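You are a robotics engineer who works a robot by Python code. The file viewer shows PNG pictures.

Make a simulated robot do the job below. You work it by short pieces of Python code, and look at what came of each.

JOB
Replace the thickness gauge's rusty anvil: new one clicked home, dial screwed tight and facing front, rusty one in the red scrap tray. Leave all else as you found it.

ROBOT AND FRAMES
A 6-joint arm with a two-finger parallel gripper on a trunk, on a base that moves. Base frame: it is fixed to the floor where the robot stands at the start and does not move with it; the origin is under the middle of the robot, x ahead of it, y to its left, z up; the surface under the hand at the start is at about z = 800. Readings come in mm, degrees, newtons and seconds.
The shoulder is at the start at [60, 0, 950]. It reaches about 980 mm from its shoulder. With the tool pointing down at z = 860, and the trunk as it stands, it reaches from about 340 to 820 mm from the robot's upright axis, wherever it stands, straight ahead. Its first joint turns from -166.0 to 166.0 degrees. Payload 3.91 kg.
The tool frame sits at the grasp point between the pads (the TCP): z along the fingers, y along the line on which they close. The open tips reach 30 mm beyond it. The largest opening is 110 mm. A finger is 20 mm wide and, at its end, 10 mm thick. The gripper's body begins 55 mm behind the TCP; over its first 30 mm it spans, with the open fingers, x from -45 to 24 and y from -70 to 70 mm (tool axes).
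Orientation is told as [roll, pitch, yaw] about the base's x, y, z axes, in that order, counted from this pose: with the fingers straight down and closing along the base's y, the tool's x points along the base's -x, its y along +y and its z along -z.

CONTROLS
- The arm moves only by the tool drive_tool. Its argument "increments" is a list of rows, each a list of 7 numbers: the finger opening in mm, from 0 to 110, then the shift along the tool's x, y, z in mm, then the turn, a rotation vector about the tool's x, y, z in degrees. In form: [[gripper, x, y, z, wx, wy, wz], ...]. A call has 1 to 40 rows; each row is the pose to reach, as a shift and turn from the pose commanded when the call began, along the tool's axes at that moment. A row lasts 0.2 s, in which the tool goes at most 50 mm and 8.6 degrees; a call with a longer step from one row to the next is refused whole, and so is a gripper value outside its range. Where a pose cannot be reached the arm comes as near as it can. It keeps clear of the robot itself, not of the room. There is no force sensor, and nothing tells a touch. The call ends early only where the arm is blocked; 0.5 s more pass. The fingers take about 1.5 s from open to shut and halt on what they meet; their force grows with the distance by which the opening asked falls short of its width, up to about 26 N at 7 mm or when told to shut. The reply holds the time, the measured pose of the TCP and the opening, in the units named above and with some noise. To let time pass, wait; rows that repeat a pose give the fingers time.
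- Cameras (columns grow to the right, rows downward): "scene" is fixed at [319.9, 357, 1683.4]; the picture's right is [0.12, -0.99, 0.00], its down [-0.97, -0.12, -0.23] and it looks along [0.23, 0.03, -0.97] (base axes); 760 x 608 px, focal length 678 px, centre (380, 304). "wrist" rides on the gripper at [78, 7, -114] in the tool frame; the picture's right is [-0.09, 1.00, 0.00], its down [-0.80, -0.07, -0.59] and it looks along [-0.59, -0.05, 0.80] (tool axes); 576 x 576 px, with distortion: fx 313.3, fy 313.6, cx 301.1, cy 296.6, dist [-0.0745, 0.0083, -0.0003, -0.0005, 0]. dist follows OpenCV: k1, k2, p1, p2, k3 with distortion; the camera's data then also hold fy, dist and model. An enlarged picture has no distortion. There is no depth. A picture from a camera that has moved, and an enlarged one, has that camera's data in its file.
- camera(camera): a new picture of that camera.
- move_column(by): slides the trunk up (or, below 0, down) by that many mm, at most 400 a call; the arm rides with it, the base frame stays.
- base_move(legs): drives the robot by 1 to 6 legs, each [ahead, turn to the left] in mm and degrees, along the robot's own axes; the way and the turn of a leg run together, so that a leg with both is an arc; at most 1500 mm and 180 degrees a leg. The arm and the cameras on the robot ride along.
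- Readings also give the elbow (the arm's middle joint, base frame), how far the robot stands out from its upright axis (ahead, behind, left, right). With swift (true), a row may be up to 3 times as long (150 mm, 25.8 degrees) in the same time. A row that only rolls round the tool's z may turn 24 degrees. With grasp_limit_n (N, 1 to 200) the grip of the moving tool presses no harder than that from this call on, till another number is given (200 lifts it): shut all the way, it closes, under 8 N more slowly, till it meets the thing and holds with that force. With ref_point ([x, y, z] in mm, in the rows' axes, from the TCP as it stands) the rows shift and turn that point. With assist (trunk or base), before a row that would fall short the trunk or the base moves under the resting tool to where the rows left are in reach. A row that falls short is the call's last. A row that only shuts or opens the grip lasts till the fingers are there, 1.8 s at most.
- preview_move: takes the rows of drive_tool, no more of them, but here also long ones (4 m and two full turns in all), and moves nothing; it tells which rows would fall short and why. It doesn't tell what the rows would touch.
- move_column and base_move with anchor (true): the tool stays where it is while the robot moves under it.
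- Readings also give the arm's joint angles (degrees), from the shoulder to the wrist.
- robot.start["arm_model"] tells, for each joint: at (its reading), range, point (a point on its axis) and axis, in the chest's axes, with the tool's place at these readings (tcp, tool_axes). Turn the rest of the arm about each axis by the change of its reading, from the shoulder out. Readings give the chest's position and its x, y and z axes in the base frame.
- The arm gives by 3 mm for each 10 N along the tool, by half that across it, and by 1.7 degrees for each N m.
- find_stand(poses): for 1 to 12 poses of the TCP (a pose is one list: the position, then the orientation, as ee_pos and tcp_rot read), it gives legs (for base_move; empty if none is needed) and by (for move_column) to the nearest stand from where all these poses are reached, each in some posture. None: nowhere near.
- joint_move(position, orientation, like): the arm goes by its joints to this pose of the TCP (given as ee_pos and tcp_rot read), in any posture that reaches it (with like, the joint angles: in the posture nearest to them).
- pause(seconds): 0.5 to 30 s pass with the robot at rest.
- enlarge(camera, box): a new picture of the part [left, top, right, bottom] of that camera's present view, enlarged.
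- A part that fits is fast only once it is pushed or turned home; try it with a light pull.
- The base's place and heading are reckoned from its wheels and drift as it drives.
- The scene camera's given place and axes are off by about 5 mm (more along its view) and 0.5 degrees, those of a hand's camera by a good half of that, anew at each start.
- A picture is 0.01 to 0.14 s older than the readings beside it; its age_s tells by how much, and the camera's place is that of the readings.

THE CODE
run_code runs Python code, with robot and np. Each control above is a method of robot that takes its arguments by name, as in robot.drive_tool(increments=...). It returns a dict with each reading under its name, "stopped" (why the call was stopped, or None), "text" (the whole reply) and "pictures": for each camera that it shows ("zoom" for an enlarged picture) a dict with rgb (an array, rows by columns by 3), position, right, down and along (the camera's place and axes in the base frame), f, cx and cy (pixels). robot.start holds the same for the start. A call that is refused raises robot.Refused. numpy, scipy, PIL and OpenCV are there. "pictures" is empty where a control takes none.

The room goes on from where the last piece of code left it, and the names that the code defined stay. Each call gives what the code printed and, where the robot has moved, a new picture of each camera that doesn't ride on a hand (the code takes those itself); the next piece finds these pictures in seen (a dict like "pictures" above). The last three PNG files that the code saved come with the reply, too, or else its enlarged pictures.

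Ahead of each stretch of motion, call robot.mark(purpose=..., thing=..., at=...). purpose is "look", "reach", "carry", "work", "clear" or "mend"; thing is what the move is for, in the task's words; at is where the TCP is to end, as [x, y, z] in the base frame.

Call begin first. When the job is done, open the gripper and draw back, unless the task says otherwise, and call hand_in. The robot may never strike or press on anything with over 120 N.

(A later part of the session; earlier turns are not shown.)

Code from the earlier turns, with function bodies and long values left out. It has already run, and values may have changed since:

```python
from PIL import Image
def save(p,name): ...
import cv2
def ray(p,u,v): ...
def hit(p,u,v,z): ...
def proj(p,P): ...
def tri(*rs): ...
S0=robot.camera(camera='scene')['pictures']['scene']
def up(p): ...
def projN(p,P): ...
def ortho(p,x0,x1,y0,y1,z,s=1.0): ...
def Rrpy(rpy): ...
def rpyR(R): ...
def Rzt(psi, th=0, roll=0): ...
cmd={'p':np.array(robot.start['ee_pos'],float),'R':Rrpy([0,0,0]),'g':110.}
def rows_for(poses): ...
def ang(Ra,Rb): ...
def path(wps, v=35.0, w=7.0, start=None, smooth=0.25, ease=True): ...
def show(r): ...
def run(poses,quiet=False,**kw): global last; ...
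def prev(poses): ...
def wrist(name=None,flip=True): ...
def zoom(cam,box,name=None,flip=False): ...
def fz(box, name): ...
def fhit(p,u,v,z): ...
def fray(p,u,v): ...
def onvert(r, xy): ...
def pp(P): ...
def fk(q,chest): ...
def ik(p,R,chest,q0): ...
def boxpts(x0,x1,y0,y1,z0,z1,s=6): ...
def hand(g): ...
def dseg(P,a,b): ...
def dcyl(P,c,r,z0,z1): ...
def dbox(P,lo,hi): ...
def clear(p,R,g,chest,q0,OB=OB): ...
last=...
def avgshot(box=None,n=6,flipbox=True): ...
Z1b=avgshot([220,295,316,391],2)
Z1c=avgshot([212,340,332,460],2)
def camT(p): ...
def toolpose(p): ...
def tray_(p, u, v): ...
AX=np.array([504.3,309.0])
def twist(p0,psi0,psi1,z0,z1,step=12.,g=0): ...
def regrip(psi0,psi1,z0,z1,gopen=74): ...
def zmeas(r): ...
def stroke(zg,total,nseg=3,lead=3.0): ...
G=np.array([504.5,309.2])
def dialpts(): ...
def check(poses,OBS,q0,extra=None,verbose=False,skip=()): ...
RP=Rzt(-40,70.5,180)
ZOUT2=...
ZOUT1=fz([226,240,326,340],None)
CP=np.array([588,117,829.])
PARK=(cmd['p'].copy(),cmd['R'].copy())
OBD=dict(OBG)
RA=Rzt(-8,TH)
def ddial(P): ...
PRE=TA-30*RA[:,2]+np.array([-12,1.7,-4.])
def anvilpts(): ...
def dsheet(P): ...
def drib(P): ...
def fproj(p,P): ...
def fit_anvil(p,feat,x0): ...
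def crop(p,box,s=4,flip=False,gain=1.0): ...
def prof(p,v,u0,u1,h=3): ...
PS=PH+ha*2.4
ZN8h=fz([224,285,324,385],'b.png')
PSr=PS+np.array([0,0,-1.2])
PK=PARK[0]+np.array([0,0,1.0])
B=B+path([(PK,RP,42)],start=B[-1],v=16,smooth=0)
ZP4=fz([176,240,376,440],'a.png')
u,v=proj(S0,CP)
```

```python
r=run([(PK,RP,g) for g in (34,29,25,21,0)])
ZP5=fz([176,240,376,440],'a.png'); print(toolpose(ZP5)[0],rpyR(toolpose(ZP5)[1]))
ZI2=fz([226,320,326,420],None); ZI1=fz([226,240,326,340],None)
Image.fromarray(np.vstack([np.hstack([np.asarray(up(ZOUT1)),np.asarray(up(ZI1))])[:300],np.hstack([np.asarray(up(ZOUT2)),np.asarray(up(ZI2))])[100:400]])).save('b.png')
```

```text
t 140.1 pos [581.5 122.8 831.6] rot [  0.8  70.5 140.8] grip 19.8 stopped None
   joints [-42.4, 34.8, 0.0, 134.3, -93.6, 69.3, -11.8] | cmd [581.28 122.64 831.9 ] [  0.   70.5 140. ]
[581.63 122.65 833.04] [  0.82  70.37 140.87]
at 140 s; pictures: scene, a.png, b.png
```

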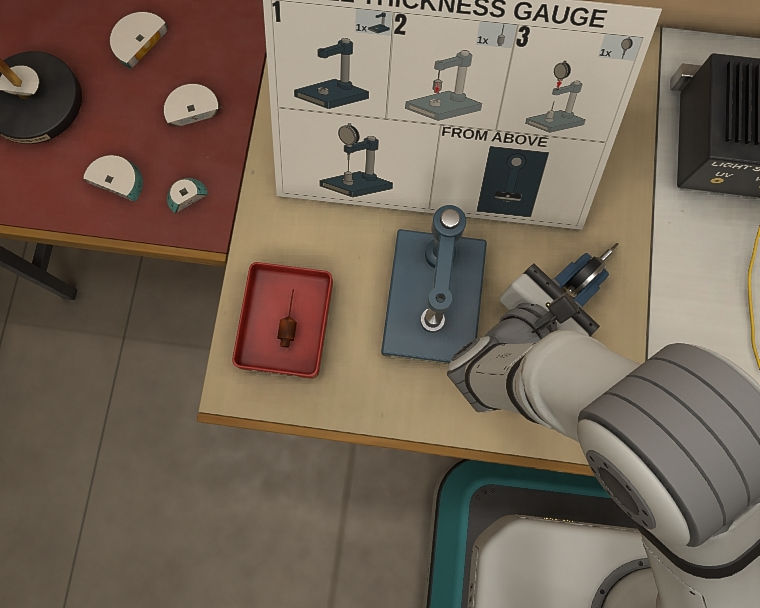

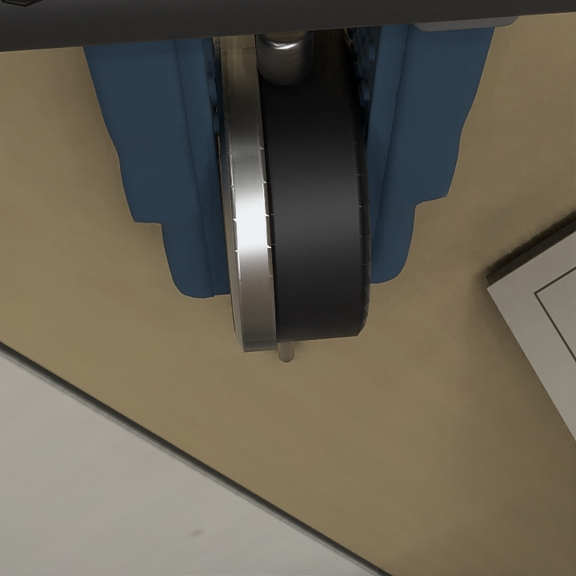

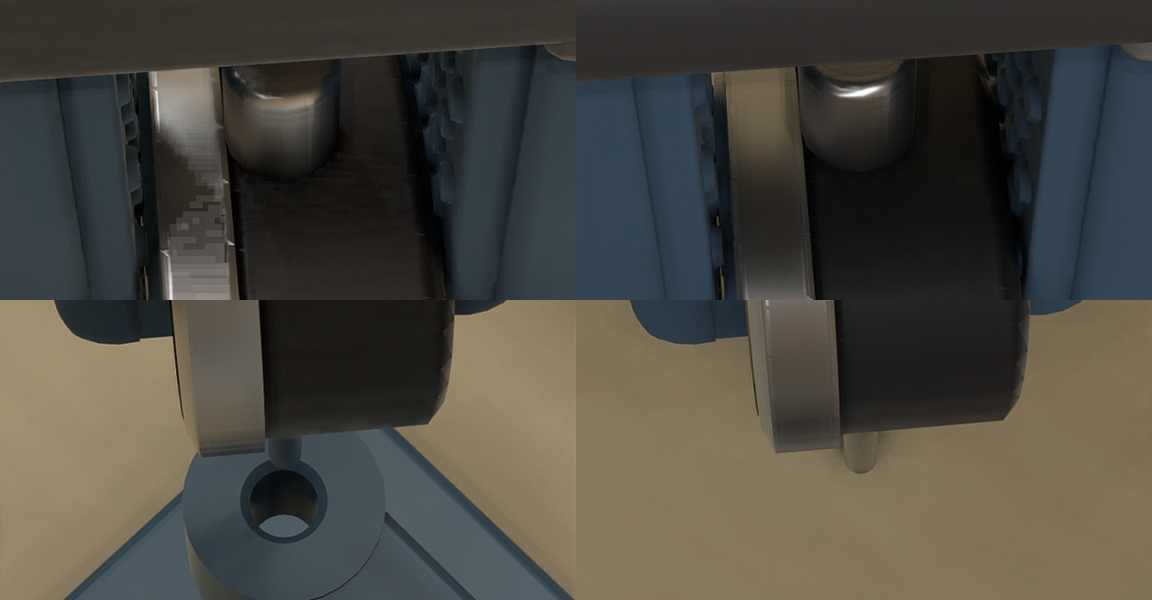

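```python
PSI=95.
B=path([(PK+[-3,3,75],Rzt(-40,66,180),0),((535,215,1058),Rzt(-55,18,180),0),((*AX,1060),Rzt(PSI),0)],v=32,w=6.5,smooth=0.2)
B=B+[(np.array([*AX,1056]),Rzt(PSI),0),(np.array([*AX,1051]),Rzt(PSI),0)]
OB3={k:v for k,v in OBD.items() if k!='dial'}
q=check(B,OB3,last['joint angles'],dialpts())
robot.mark(purpose='carry',thing='dial',at=[*AX,998])
r=run(B)
ZJ2=fz([226,320,326,420],'a.png'); ZJ1=fz([226,240,326,340],None); print(toolpose(ZJ2)[0],rpyR(toolpose(ZJ2)[1]))
Image.fromarray(np.vstack([np.hstack([np.asarray(up(ZOUT1)),np.asarray(up(ZJ1))])[:300],np.hstack([np.asarray(up(ZOUT2)),np.asarray(up(ZJ2))])[100:450]])).save('b.png')
```

```text
n 20 q end [-42.   9.   0. 100.   0.  71. -53.] max dq [1. 6. 0. 4. 9. 3. 9.]
[((6.5, 0), ('held', 'table')), ((12.0, 19), ('held', 'garm')), ((15.1, 0), ('motor', 'table')), ((19.0, 0), ('fing', 'table')), ((27.0, 0), ('house', 'gbase')), ((28.8, 0), ('body', 'gbase')), ((29.9, 1), ('arm', 'garm'))]
t 144.4 pos [ 504.1  309.1 1051.5] rot [ 0.2 -0.1 95.3] grip 19.8 stopped None
   joints [-42.2, 8.8, 0.0, 99.7, 0.1, 71.6, -53.1] | cmd [ 504.3  309.  1051. ] [ 0.  0. 95.]
[ 504.21  309.07 1052.74] [ 0.18 -0.02 95.43]
at 144 s; pictures: scene, a.png, b.png
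```

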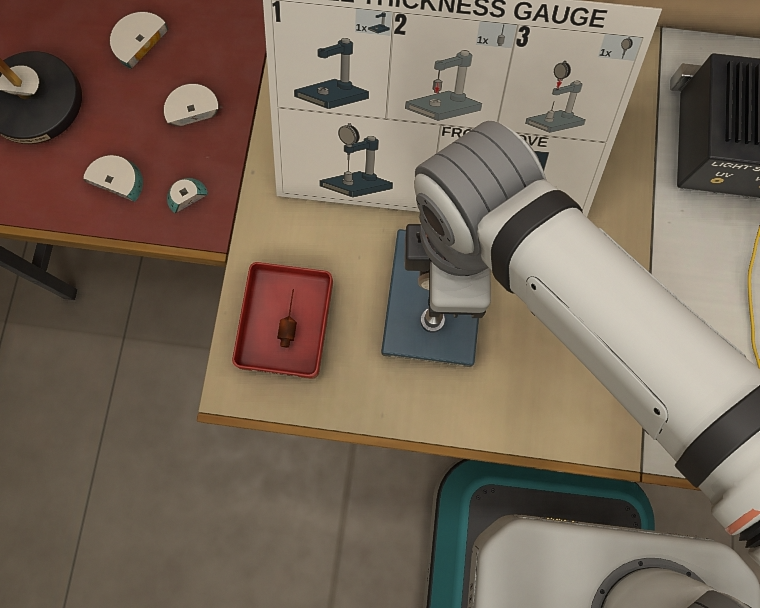

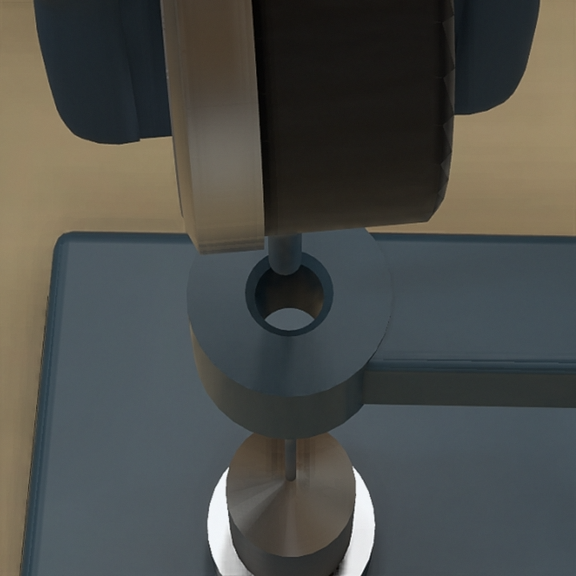

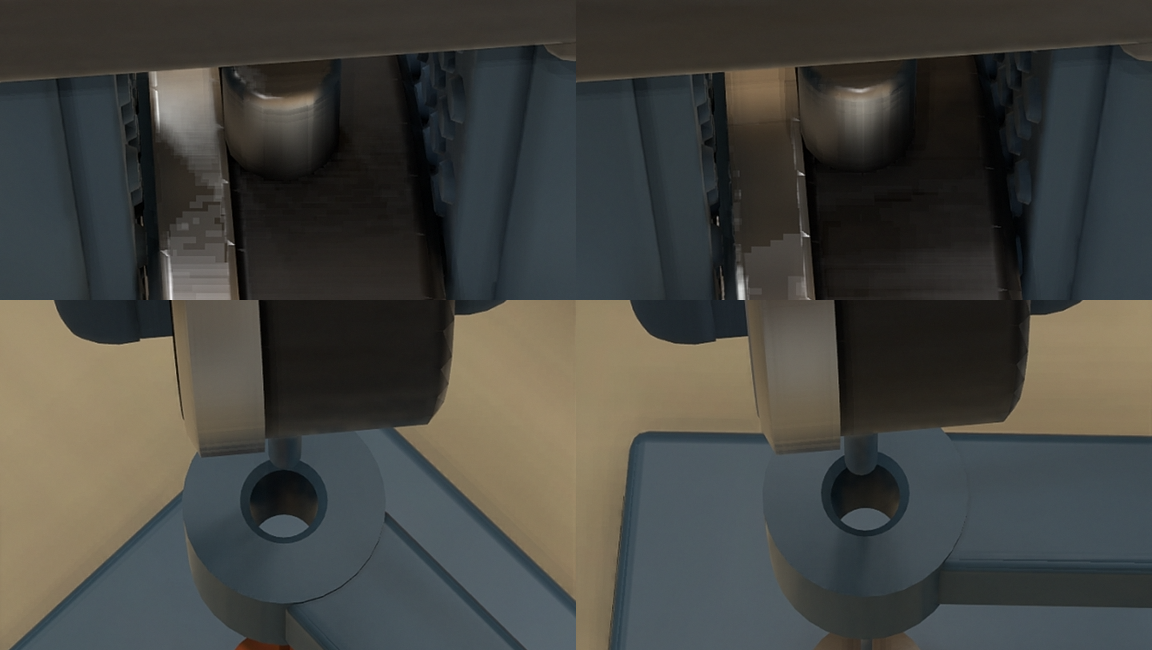

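```python
AX2=np.array([504.75,309.4])
r=run([(np.array([*AX2,z]),Rzt(PSI),0) for z in (1046,1038,1030,1023,1018,1013,1008,1003,1000)])
ZJ3=fz([180,240,380,440],'a.png'); print(toolpose(ZJ3)[0],rpyR(toolpose(ZJ3)[1]))
```

```text
t 146.7 pos [ 504.4  310.3 1000.6] rot [ 0.2 -0.1 95.3] grip 19.8 stopped None
   joints [-42.2, 11.0, 0.0, 105.3, 0.1, 63.8, -53.1] | cmd [ 504.75  309.4  1000.  ] [ 0.  0. 95.]
[503.38 309.39 999.28] [ 0.14  0.02 95.36]
at 147 s; pictures: scene, a.png
```

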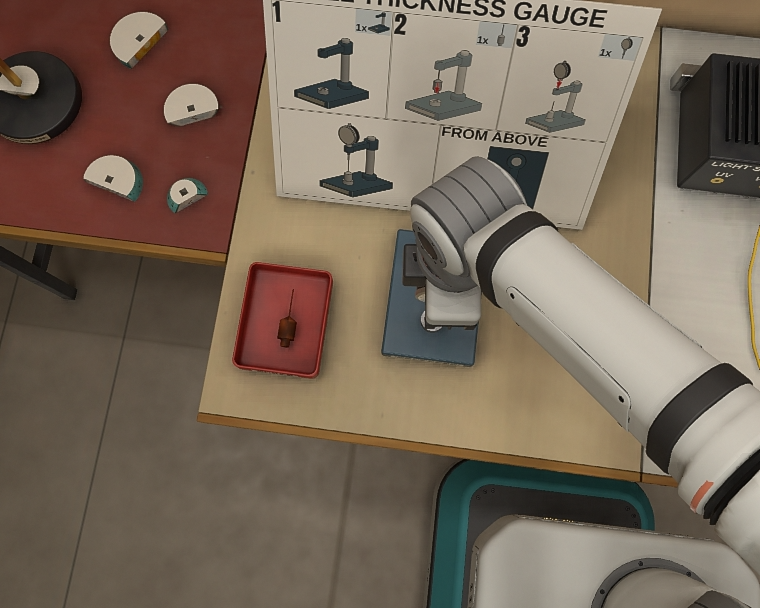

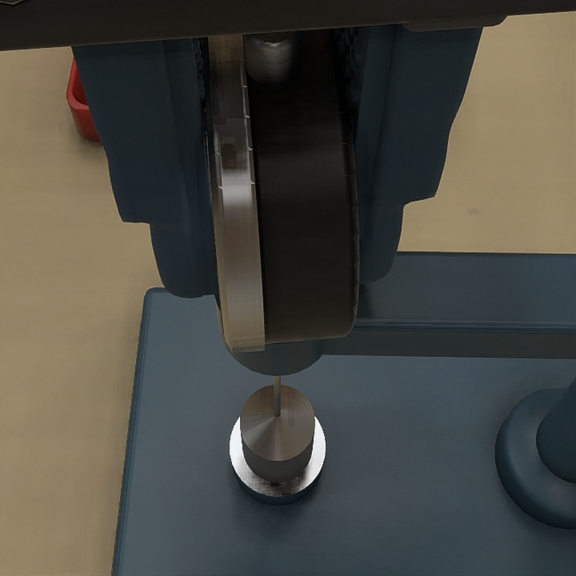

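```python
AX3=np.array([504.55,309.2])
robot.mark(purpose='work',thing='dial',at=[*AX3,994.5])
r=run([(np.array([*AX3,z]),Rzt(PSI),0) for z in (998,996.3,995)]); print('z',zmeas(r))
ZJ4=fz([180,240,380,440],'a.png')
r=run(twist(AX3,PSI,-125,995,994.3,step=12)); print('z',zmeas(r))
ZJ5=fz([180,240,380,440],'b.png'); total=1131-(140+125); print(total)
```

```text
t 147.4 pos [503.6 309.4 997.7] rot [ 0.1  0.1 95.4] grip 19.8 stopped None
   joints [-42.2, 11.1, 0.0, 105.6, 0.1, 63.3, -53.1] | cmd [504.55 309.2  995.  ] [ 0.  0. 95.]
z 998.0402897516328
t 151.8 pos [505.2 310.5 997.8] rot [   0.     0.  -124.7] grip 19.8 stopped None
   joints [-42.3, 11.1, 0.0, 105.7, 0.0, 63.2, 166.9] | cmd [504.55 309.2  994.3 ] [   0.    0. -125.]
z 997.4757273615709
866
at 152 s; pictures: scene, a.png, b.png
```

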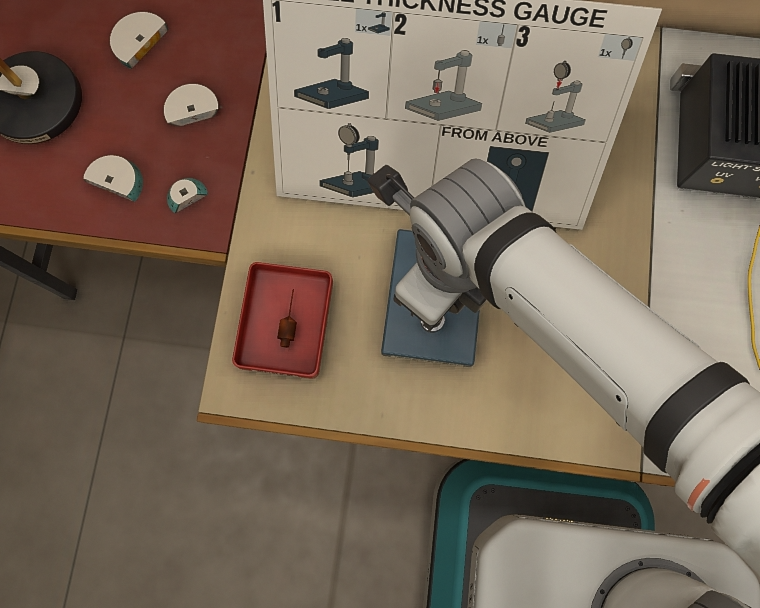

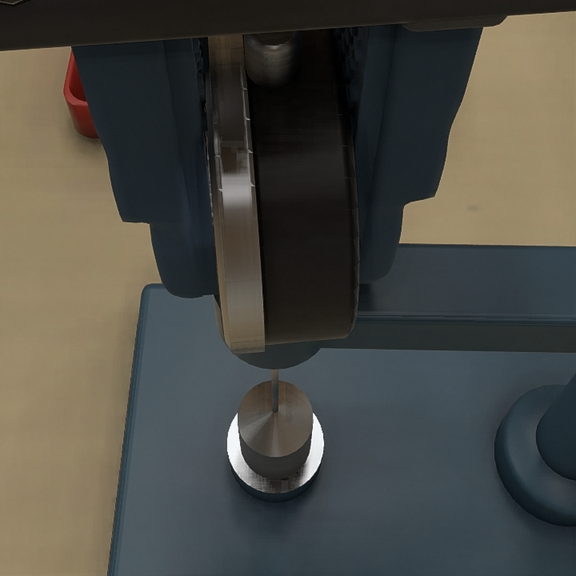

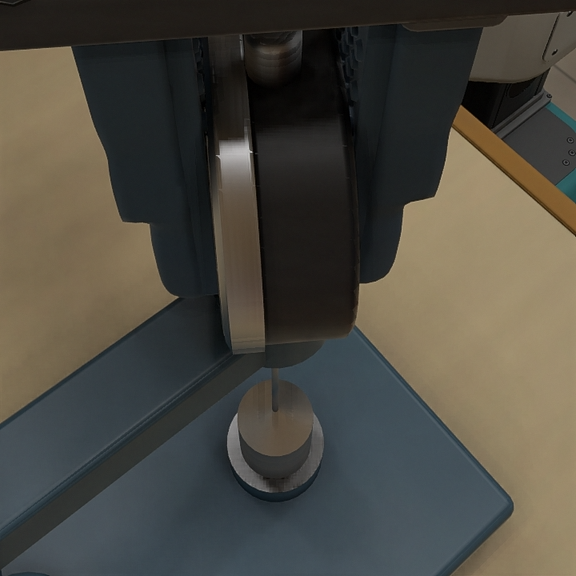

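```python
def screw(zg,dz,psi_end=-125,psi_start=145,step=15,names=('a.png','b.png')):
    p0=cmd['p'].copy(); psi0=rpyR(cmd['R'])[2]
    r=run([(np.array([*AX3,zg]),cmd['R'],74)]*2,quiet=True)
    if r['grip_width']<71: r=run([(np.array([*AX3,zg]),cmd['R'],74)],quiet=True)
    assert r['grip_width']>71
    out=twist(AX3,psi0,psi_start,zg,zg,step=21,g=74); out.append((out[-1][0],out[-1][1],0))
    r=run(out); A_=fz([150,240,400,490],names[0]); print('z',zmeas(r))
    if psi_end is None: return A_,None
    r=run(twist(AX3,psi_start,psi_end,zg-0.8,zg-0.8-dz,step=step)); print('z',zmeas(r))
    return A_,fz([150,240,400,490],names[1])
K1,_=screw(996.5,0.9,None)
```

```text
t 157.4 pos [504.8 309.  997.9] rot [  0.1  -0.1 145. ] grip 57.4 stopped None
   joints [-42.1, 11.2, 0.0, 105.6, 0.1, 63.4, -102.9] | cmd [504.55 309.2  996.5 ] [  0.   0. 145.]
z 997.7414961362927
at 157 s; pictures: scene, a.png
```

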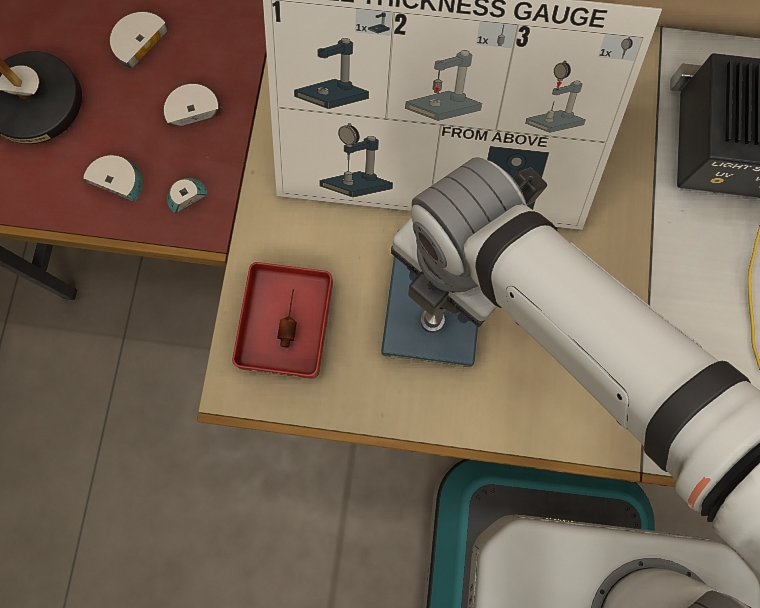

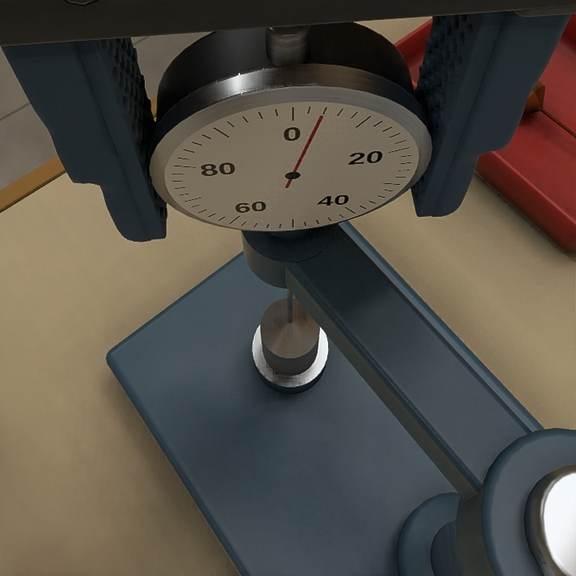

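```python
r=run(twist(AX3,145,-125,995.6,994.7,step=15)); print('z',zmeas(r)); total-=270
K1b=fz([150,240,400,490],'a.png')
if not r['stopped'] and abs(r['tcp_rot'][2]+125)<2 and r['grip_width']<58.5:
    K2,K2b=screw(995.6,0.9,names=('b.png','c.png')); total-=270
print(total)
```

```text
t 161.9 pos [504.6 310.3 996.3] rot [   0.1    0.1 -125.4] grip 57.4 stopped None
   joints [-42.2, 11.2, 0.0, 105.7, 0.0, 63.0, 167.5] | cmd [504.55 309.2  994.7 ] [   0.    0. -125.]
z 996.611476625397
t 166.9 pos [504.6 309.8 995.3] rot [  0.1  -0.2 144.8] grip 19.8 stopped None
   joints [-42.1, 11.2, 0.0, 105.7, 0.2, 63.2, -102.8] | cmd [504.55 309.2  995.6 ] [  0.   0. 145.]
z 995.6241919063656
t 171.1 pos [503.9 309.6 995.7] rot [  -0.1   -0.2 -125. ] grip 19.8 stopped None
   joints [-42.3, 11.3, 0.0, 105.7, -0.1, 63.1, 167.2] | cmd [504.55 309.2  993.9 ] [   0.    0. -125.]
z 996.047142199121
326
at 171 s; pictures: scene, a.png, b.png, c.png
```

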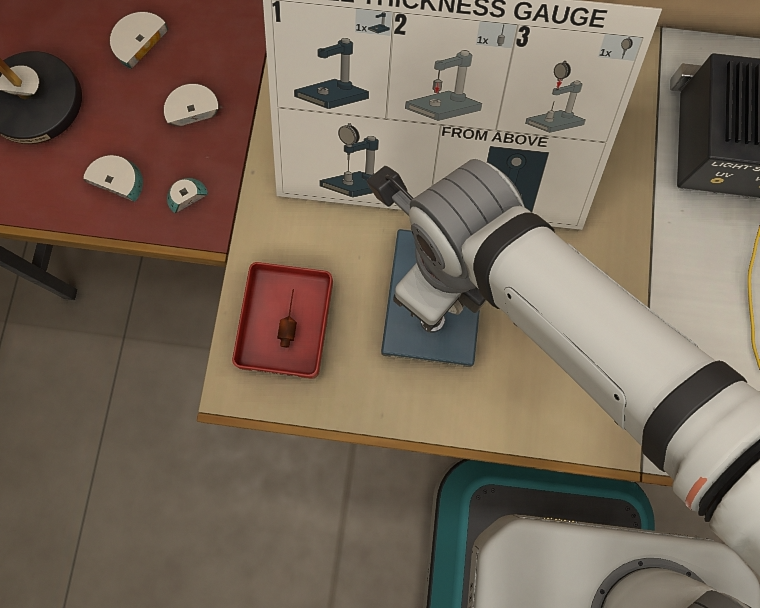

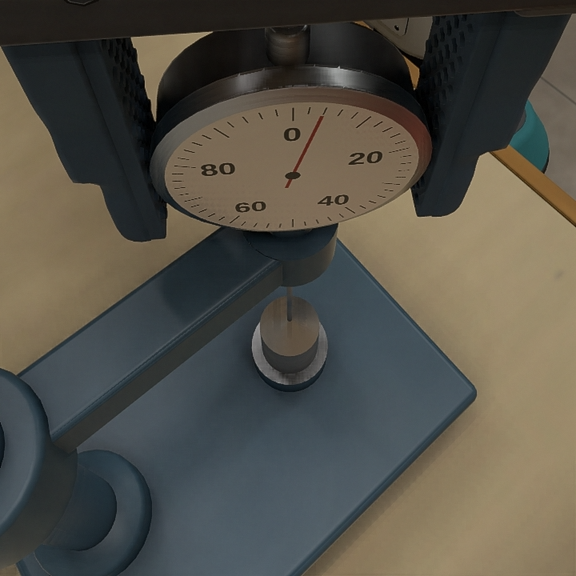

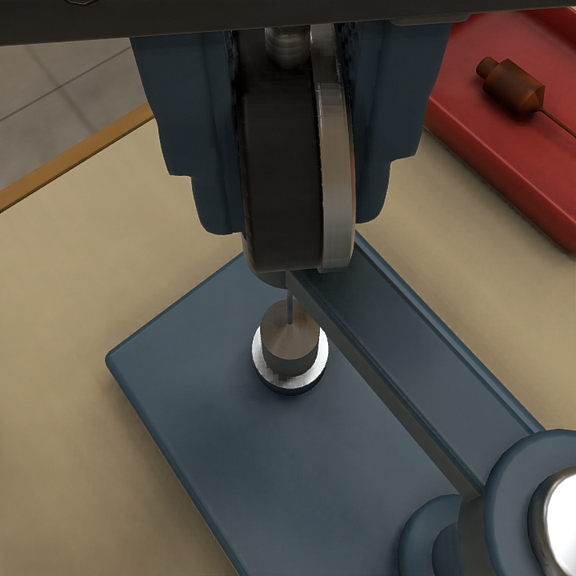

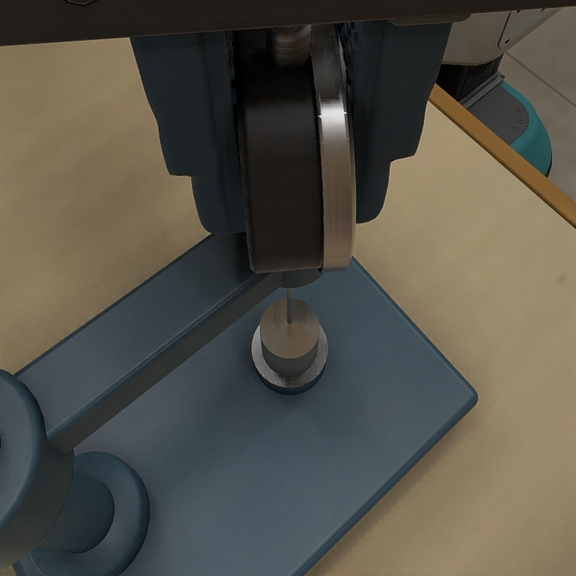

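```python
ZG1=fz([226,320,326,420],'c.png')
K3,K3b=screw(994.8,0.9); total-=270; print(total)
```

```text
t 176.5 pos [504.2 311.4 993.6] rot [  0.2   0.  145.3] grip 57.4 stopped None
   joints [-42.2, 11.3, 0.0, 105.7, 0.0, 63.3, -103.1] | cmd [504.55 309.2  994.8 ] [  0.   0. 145.]
z 994.3842437134504
t 180.7 pos [504.5 310.1 995.3] rot [   0.3   -0.2 -124.8] grip 57.4 stopped None
   joints [-42.3, 11.3, 0.0, 105.8, -0.2, 63.0, 167.2] | cmd [504.55 309.2  993.1 ] [   0.    0. -125.]
z 995.4521138621486
56
at 181 s; pictures: scene, c.png, a.png, b.png
```

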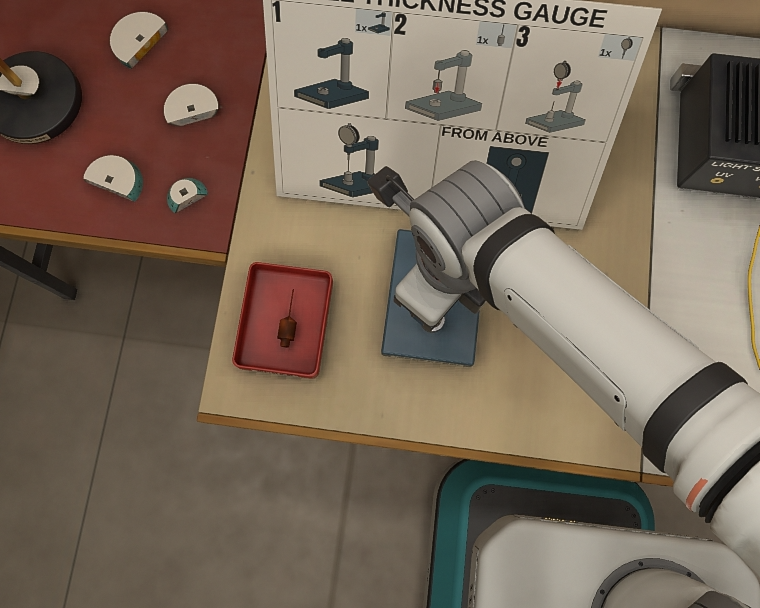

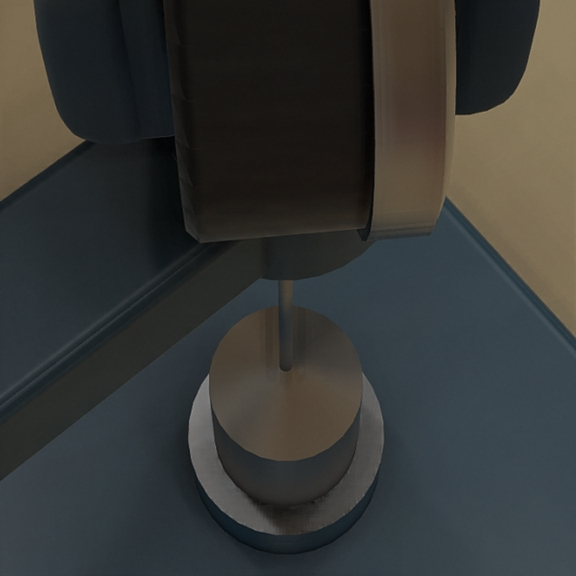

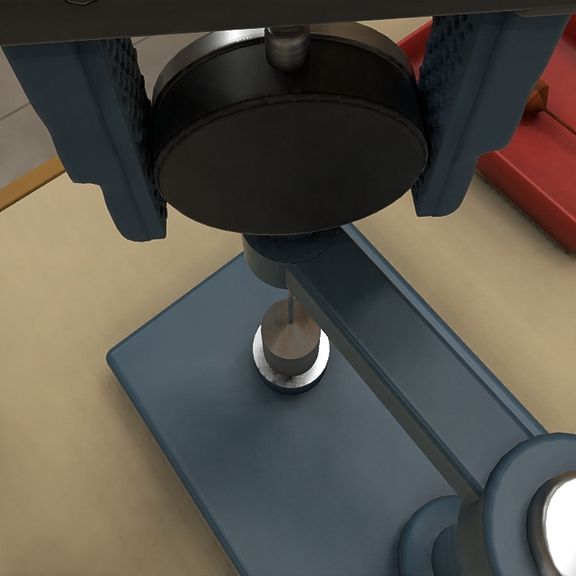

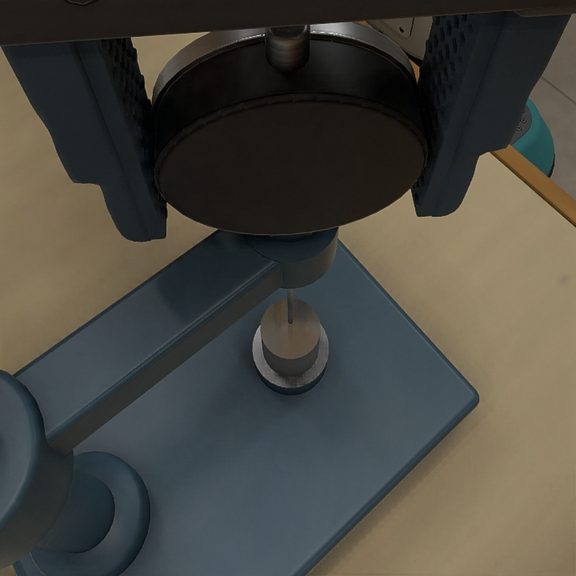

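```python
K4,_=screw(994.2,0,None,psi_start=55)
def st(r,name=None):
    p=fz([180,240,380,440],name); y=(rpyR(toolpose(p)[1])[2]+r['tcp_rot'][2])/2
    print('cmd',round(rpyR(cmd['R'])[2],1),'yaw',round(y,2),'lag',round(y-rpyR(cmd['R'])[2],2),'grip',r['grip_width'],'z',r['ee_pos'][2],r['stopped']); return p,y-rpyR(cmd['R'])[2]
T0,_=st(last,'a.png')
r=run(twist(AX3,55,5,993.8,993.5,step=9),quiet=True); T1,lag=st(r,'b.png')
if lag<0.9:
    r=run([(np.array([*AX3,993.5]),Rzt(a),0) for a in (3,1,-1)],quiet=True); T2,lag=st(r,'c.png')
```

```text
t 185.2 pos [504.3 309.9 995.3] rot [ 0.1  0.1 54.9] grip 57.7 stopped None
   joints [-42.2, 11.2, 0.0, 105.9, 0.1, 63.0, -12.8] | cmd [504.55 309.2  994.2 ] [ 0.  0. 55.]
z 994.8728400389687
cmd 55.0 yaw 54.95 lag -0.05 grip 57.7 z 995.3 None
cmd 5.0 yaw 5.42 lag 0.42 grip 57.7 z 995.2 None
cmd -1.0 yaw 0.27 lag 1.27 grip 57.7 z 995.3 None
at 188 s; pictures: scene, a.png, b.png, c.png
```

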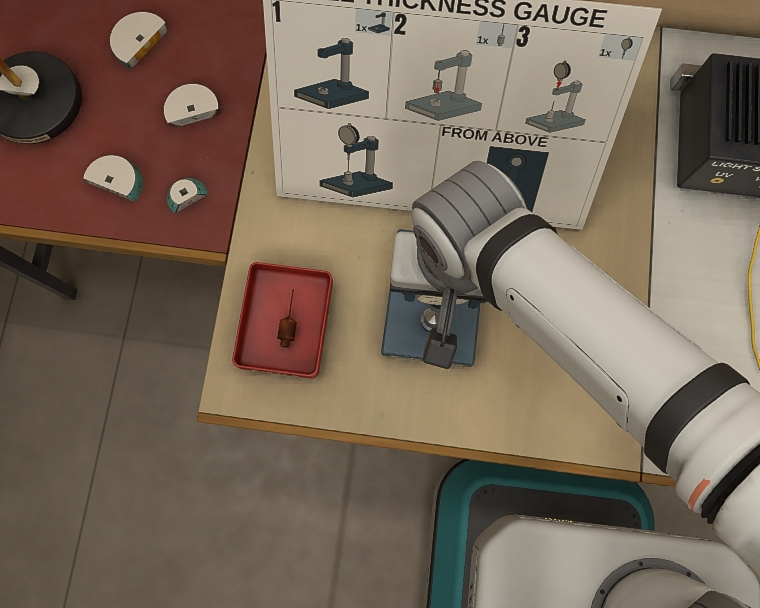

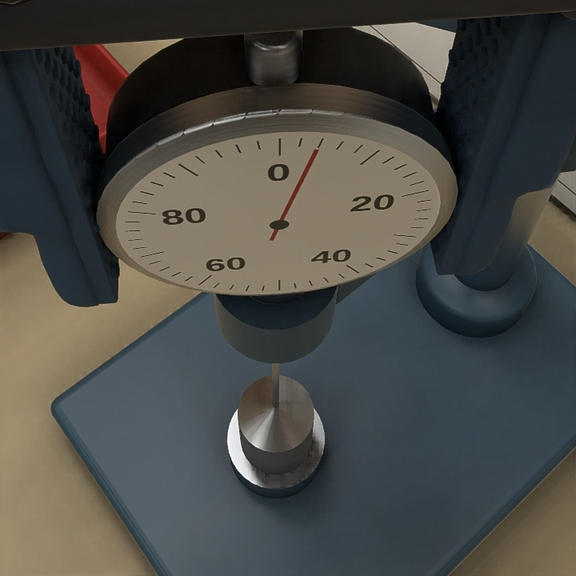

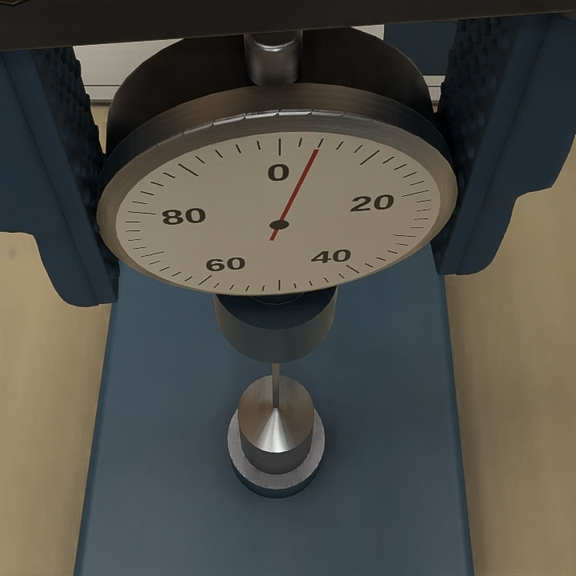

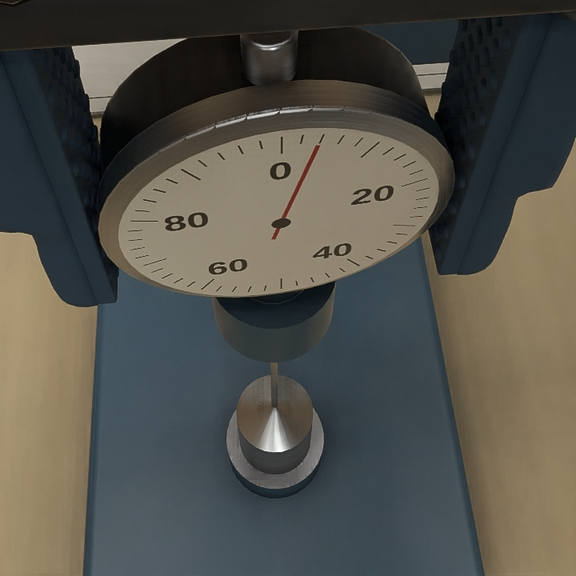

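```python
def rectface(p,yaw,c,s=8,h=32):
    n=np.array([-np.cos(np.radians(yaw)),-np.sin(np.radians(yaw)),0]); e=np.array([np.sin(np.radians(yaw)),-np.cos(np.radians(yaw)),0])
    a=np.arange(-h,h,1/s); U,V=np.meshgrid(a,a)
    P=c+n*9.6+U[...,None]*e-V[...,None]*np.array([0,0,1.])
    u,v=projN(p,P); return cv2.remap(p['rgb'],(u-.5).astype(np.float32),(v-.5).astype(np.float32),cv2.INTER_CUBIC)
def faceyaw(p,a,b,z=985.):
    A_,B_=fhit(p,*a,z),fhit(p,*b,z); d=A_-B_; return np.degrees(np.arctan2(-d[0],d[1])),np.linalg.norm(d),(A_+B_)/2
# ends of the 75 and 25 ticks
print('start',faceyaw(Z1b,(108,302),(468,282)))
print('T1',faceyaw(T1,(126,233),(432,214)),'T2',faceyaw(T2,(130,243),(432,201)))
# digits 80 and 20
print('digits start',faceyaw(Z1b,(176,287),(397,271),990),'T1',faceyaw(T1,(184,216),(372,203),990),'T2',faceyaw(T2,(186,221),(372,195),990))
T2h=fz([205,265,345,405],'a.png')
print('stand front edge',faceyaw(Z1c,(60,462),(524,424),822))
W9=wrist('b.png')
```

```text
start (np.float64(-1.476376562284103), np.float64(48.751924607343646), array([495.46, 309.6 , 985.  ]))
T1 (np.float64(4.342218652893322), np.float64(49.039557006577944), array([495.5 , 309.12, 985.  ])) T2 (np.float64(4.134406497378282), np.float64(49.10779518280784), array([495.27, 309.16, 985.  ]))
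digits start (np.float64(-0.4197630216103473), np.float64(29.447219979051294), array([495.04, 309.78, 990.  ])) T1 (np.float64(4.8461014956464075), np.float64(29.240704633757215), array([495.17, 309.39, 990.  ])) T2 (np.float64(4.2742749076072055), np.float64(29.341399122124862), array([494.96, 309.75, 990.  ]))
stand front edge (np.float64(-0.6599390423195), np.float64(115.72122891144436), array([456.38, 309.45, 822.  ]))
at 188 s; pictures: a.png, b.png
```

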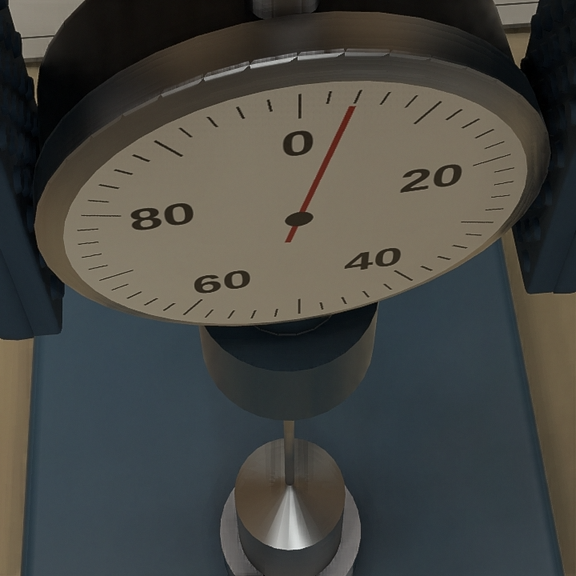

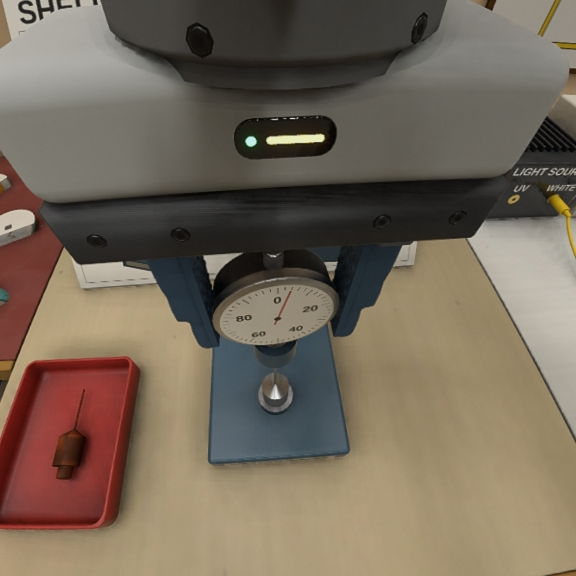

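```python
zg=994.0
r=run([(np.array([*AX3,zg]),Rzt(0.3),74)]*2,quiet=True); print(r['grip_width'])
assert r['grip_width']>71
T3=fz([205,265,345,405],'c.png')
out=twist(AX3,0.3,-85.7,zg,zg,step=21,g=74); out.append((out[-1][0],out[-1][1],0))
r=run(out); T4,_=st(r,'a.png')
r=run([(np.array([*AX3,zg-0.5]),Rzt(a),0) for a in (-87,-88.3,-89.5)],quiet=True); T5,lag=st(r,'b.png')
```

```text
73.7
t 191.2 pos [504.5 309.9 994.9] rot [ -0.1   0.1 -85.6] grip 19.8 stopped None
   joints [-42.1, 11.2, 0.0, 106.0, 0.1, 62.8, 127.7] | cmd [504.55 309.2  994.  ] [  0.    0.  -85.7]
cmd -85.7 yaw -85.56 lag 0.14 grip 19.8 z 994.9 None
cmd -89.5 yaw -88.1 lag 1.4 grip 20.4 z 994.6 None
at 192 s; pictures: scene, c.png, a.png, b.png
```

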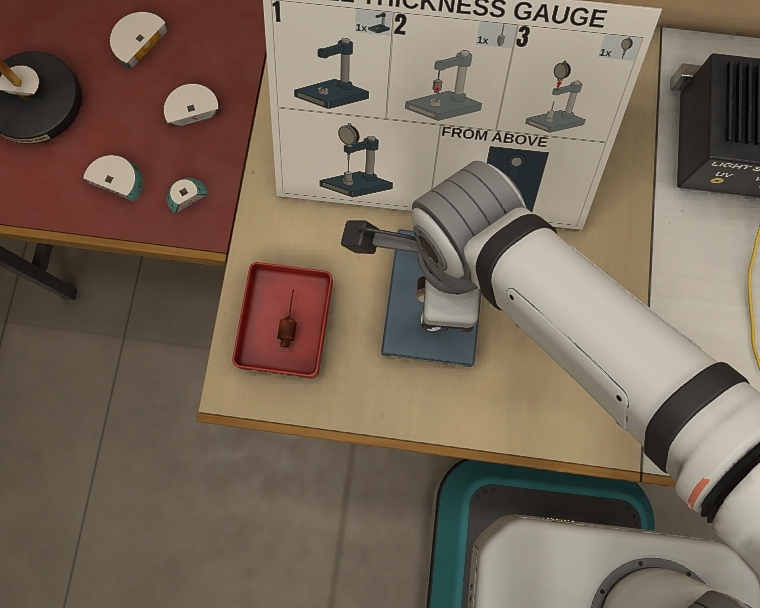

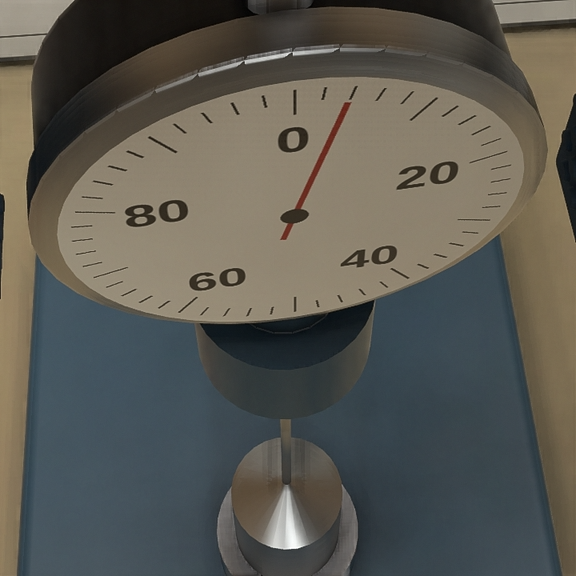

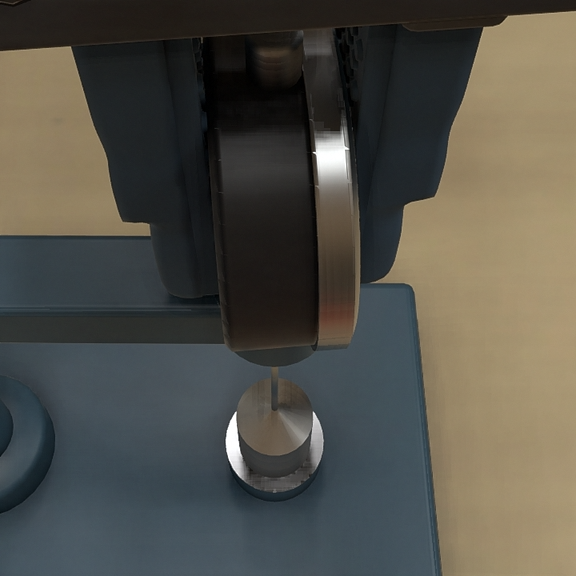

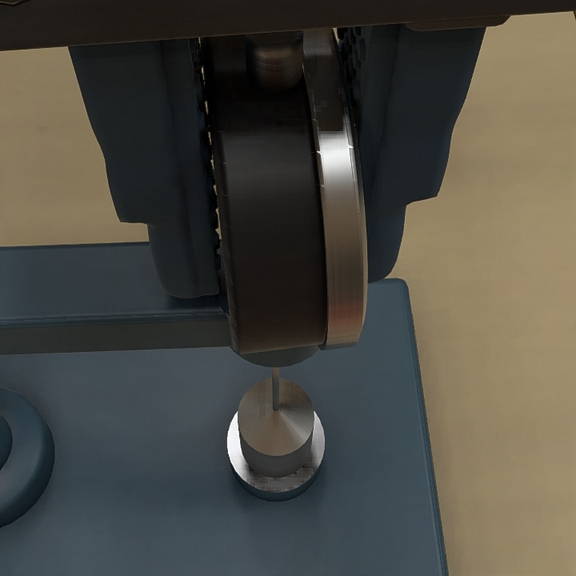

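```python
END=np.array([400,260,1120.])
robot.mark(purpose='clear',thing='dial',at=list(END))
r=run([(cmd['p'],cmd['R'],48)],quiet=True)
B=path([((*AX3,1068),Rzt(-88),56),((470,295,1105),Rzt(-70),75),(END,Rzt(-45),90)],v=28,w=7,smooth=0.15)
r=run(B)
WF=wrist('a.png')
SF=zoom('scene',[375,245,500,345],'b.png')
SF0=robot.camera(camera='scene')['pictures']['scene']
d=np.abs(SF0['rgb'].astype(int)-S0['rgb'].astype(int)).max(2); Image.fromarray(np.clip(d*4,0,255).astype(np.uint8)).save('c.png')
```

```text
t 195.6 pos [ 398.4  259.5 1120.1] rot [  0.1  -0.1 -44.6] grip 92.4 stopped None
   joints [-47.8, -8.3, 0.0, 108.1, -0.1, 80.0, 92.4] | cmd [ 400.  260. 1120.] [  0.   0. -45.]
at 196 s; pictures: scene, a.png, b.png, c.png
```

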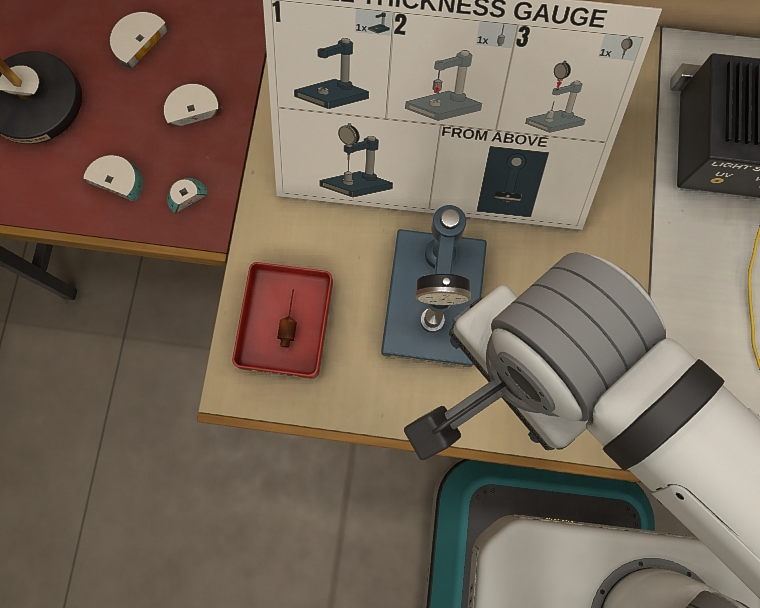

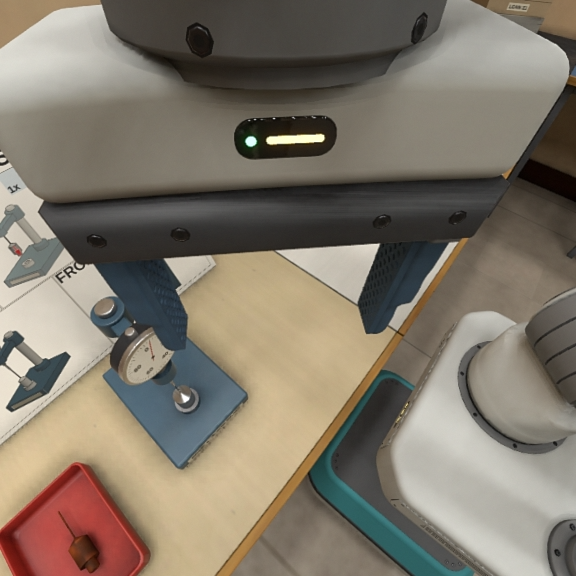

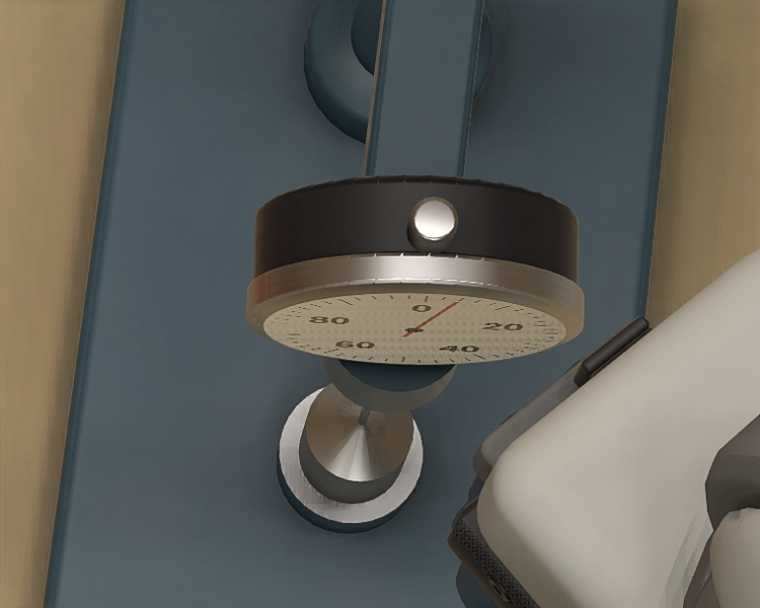

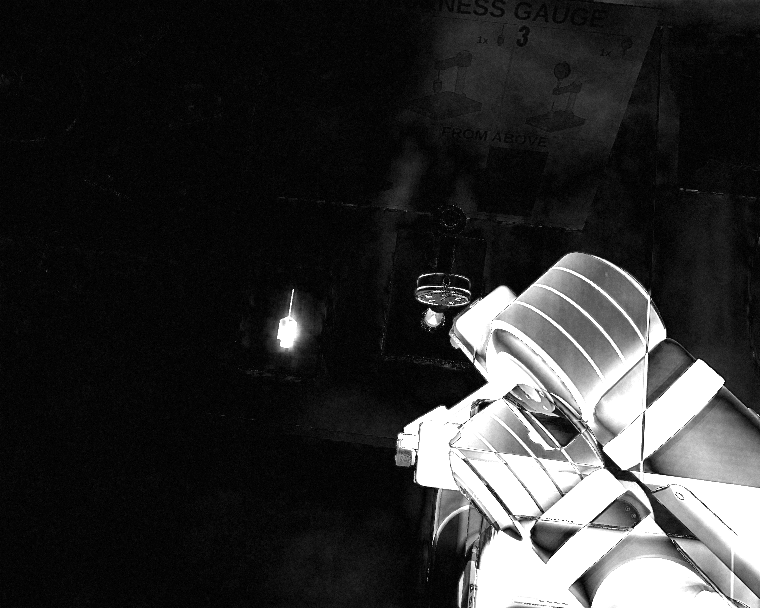

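Request:
hand_in()

```text
Handed in.
```

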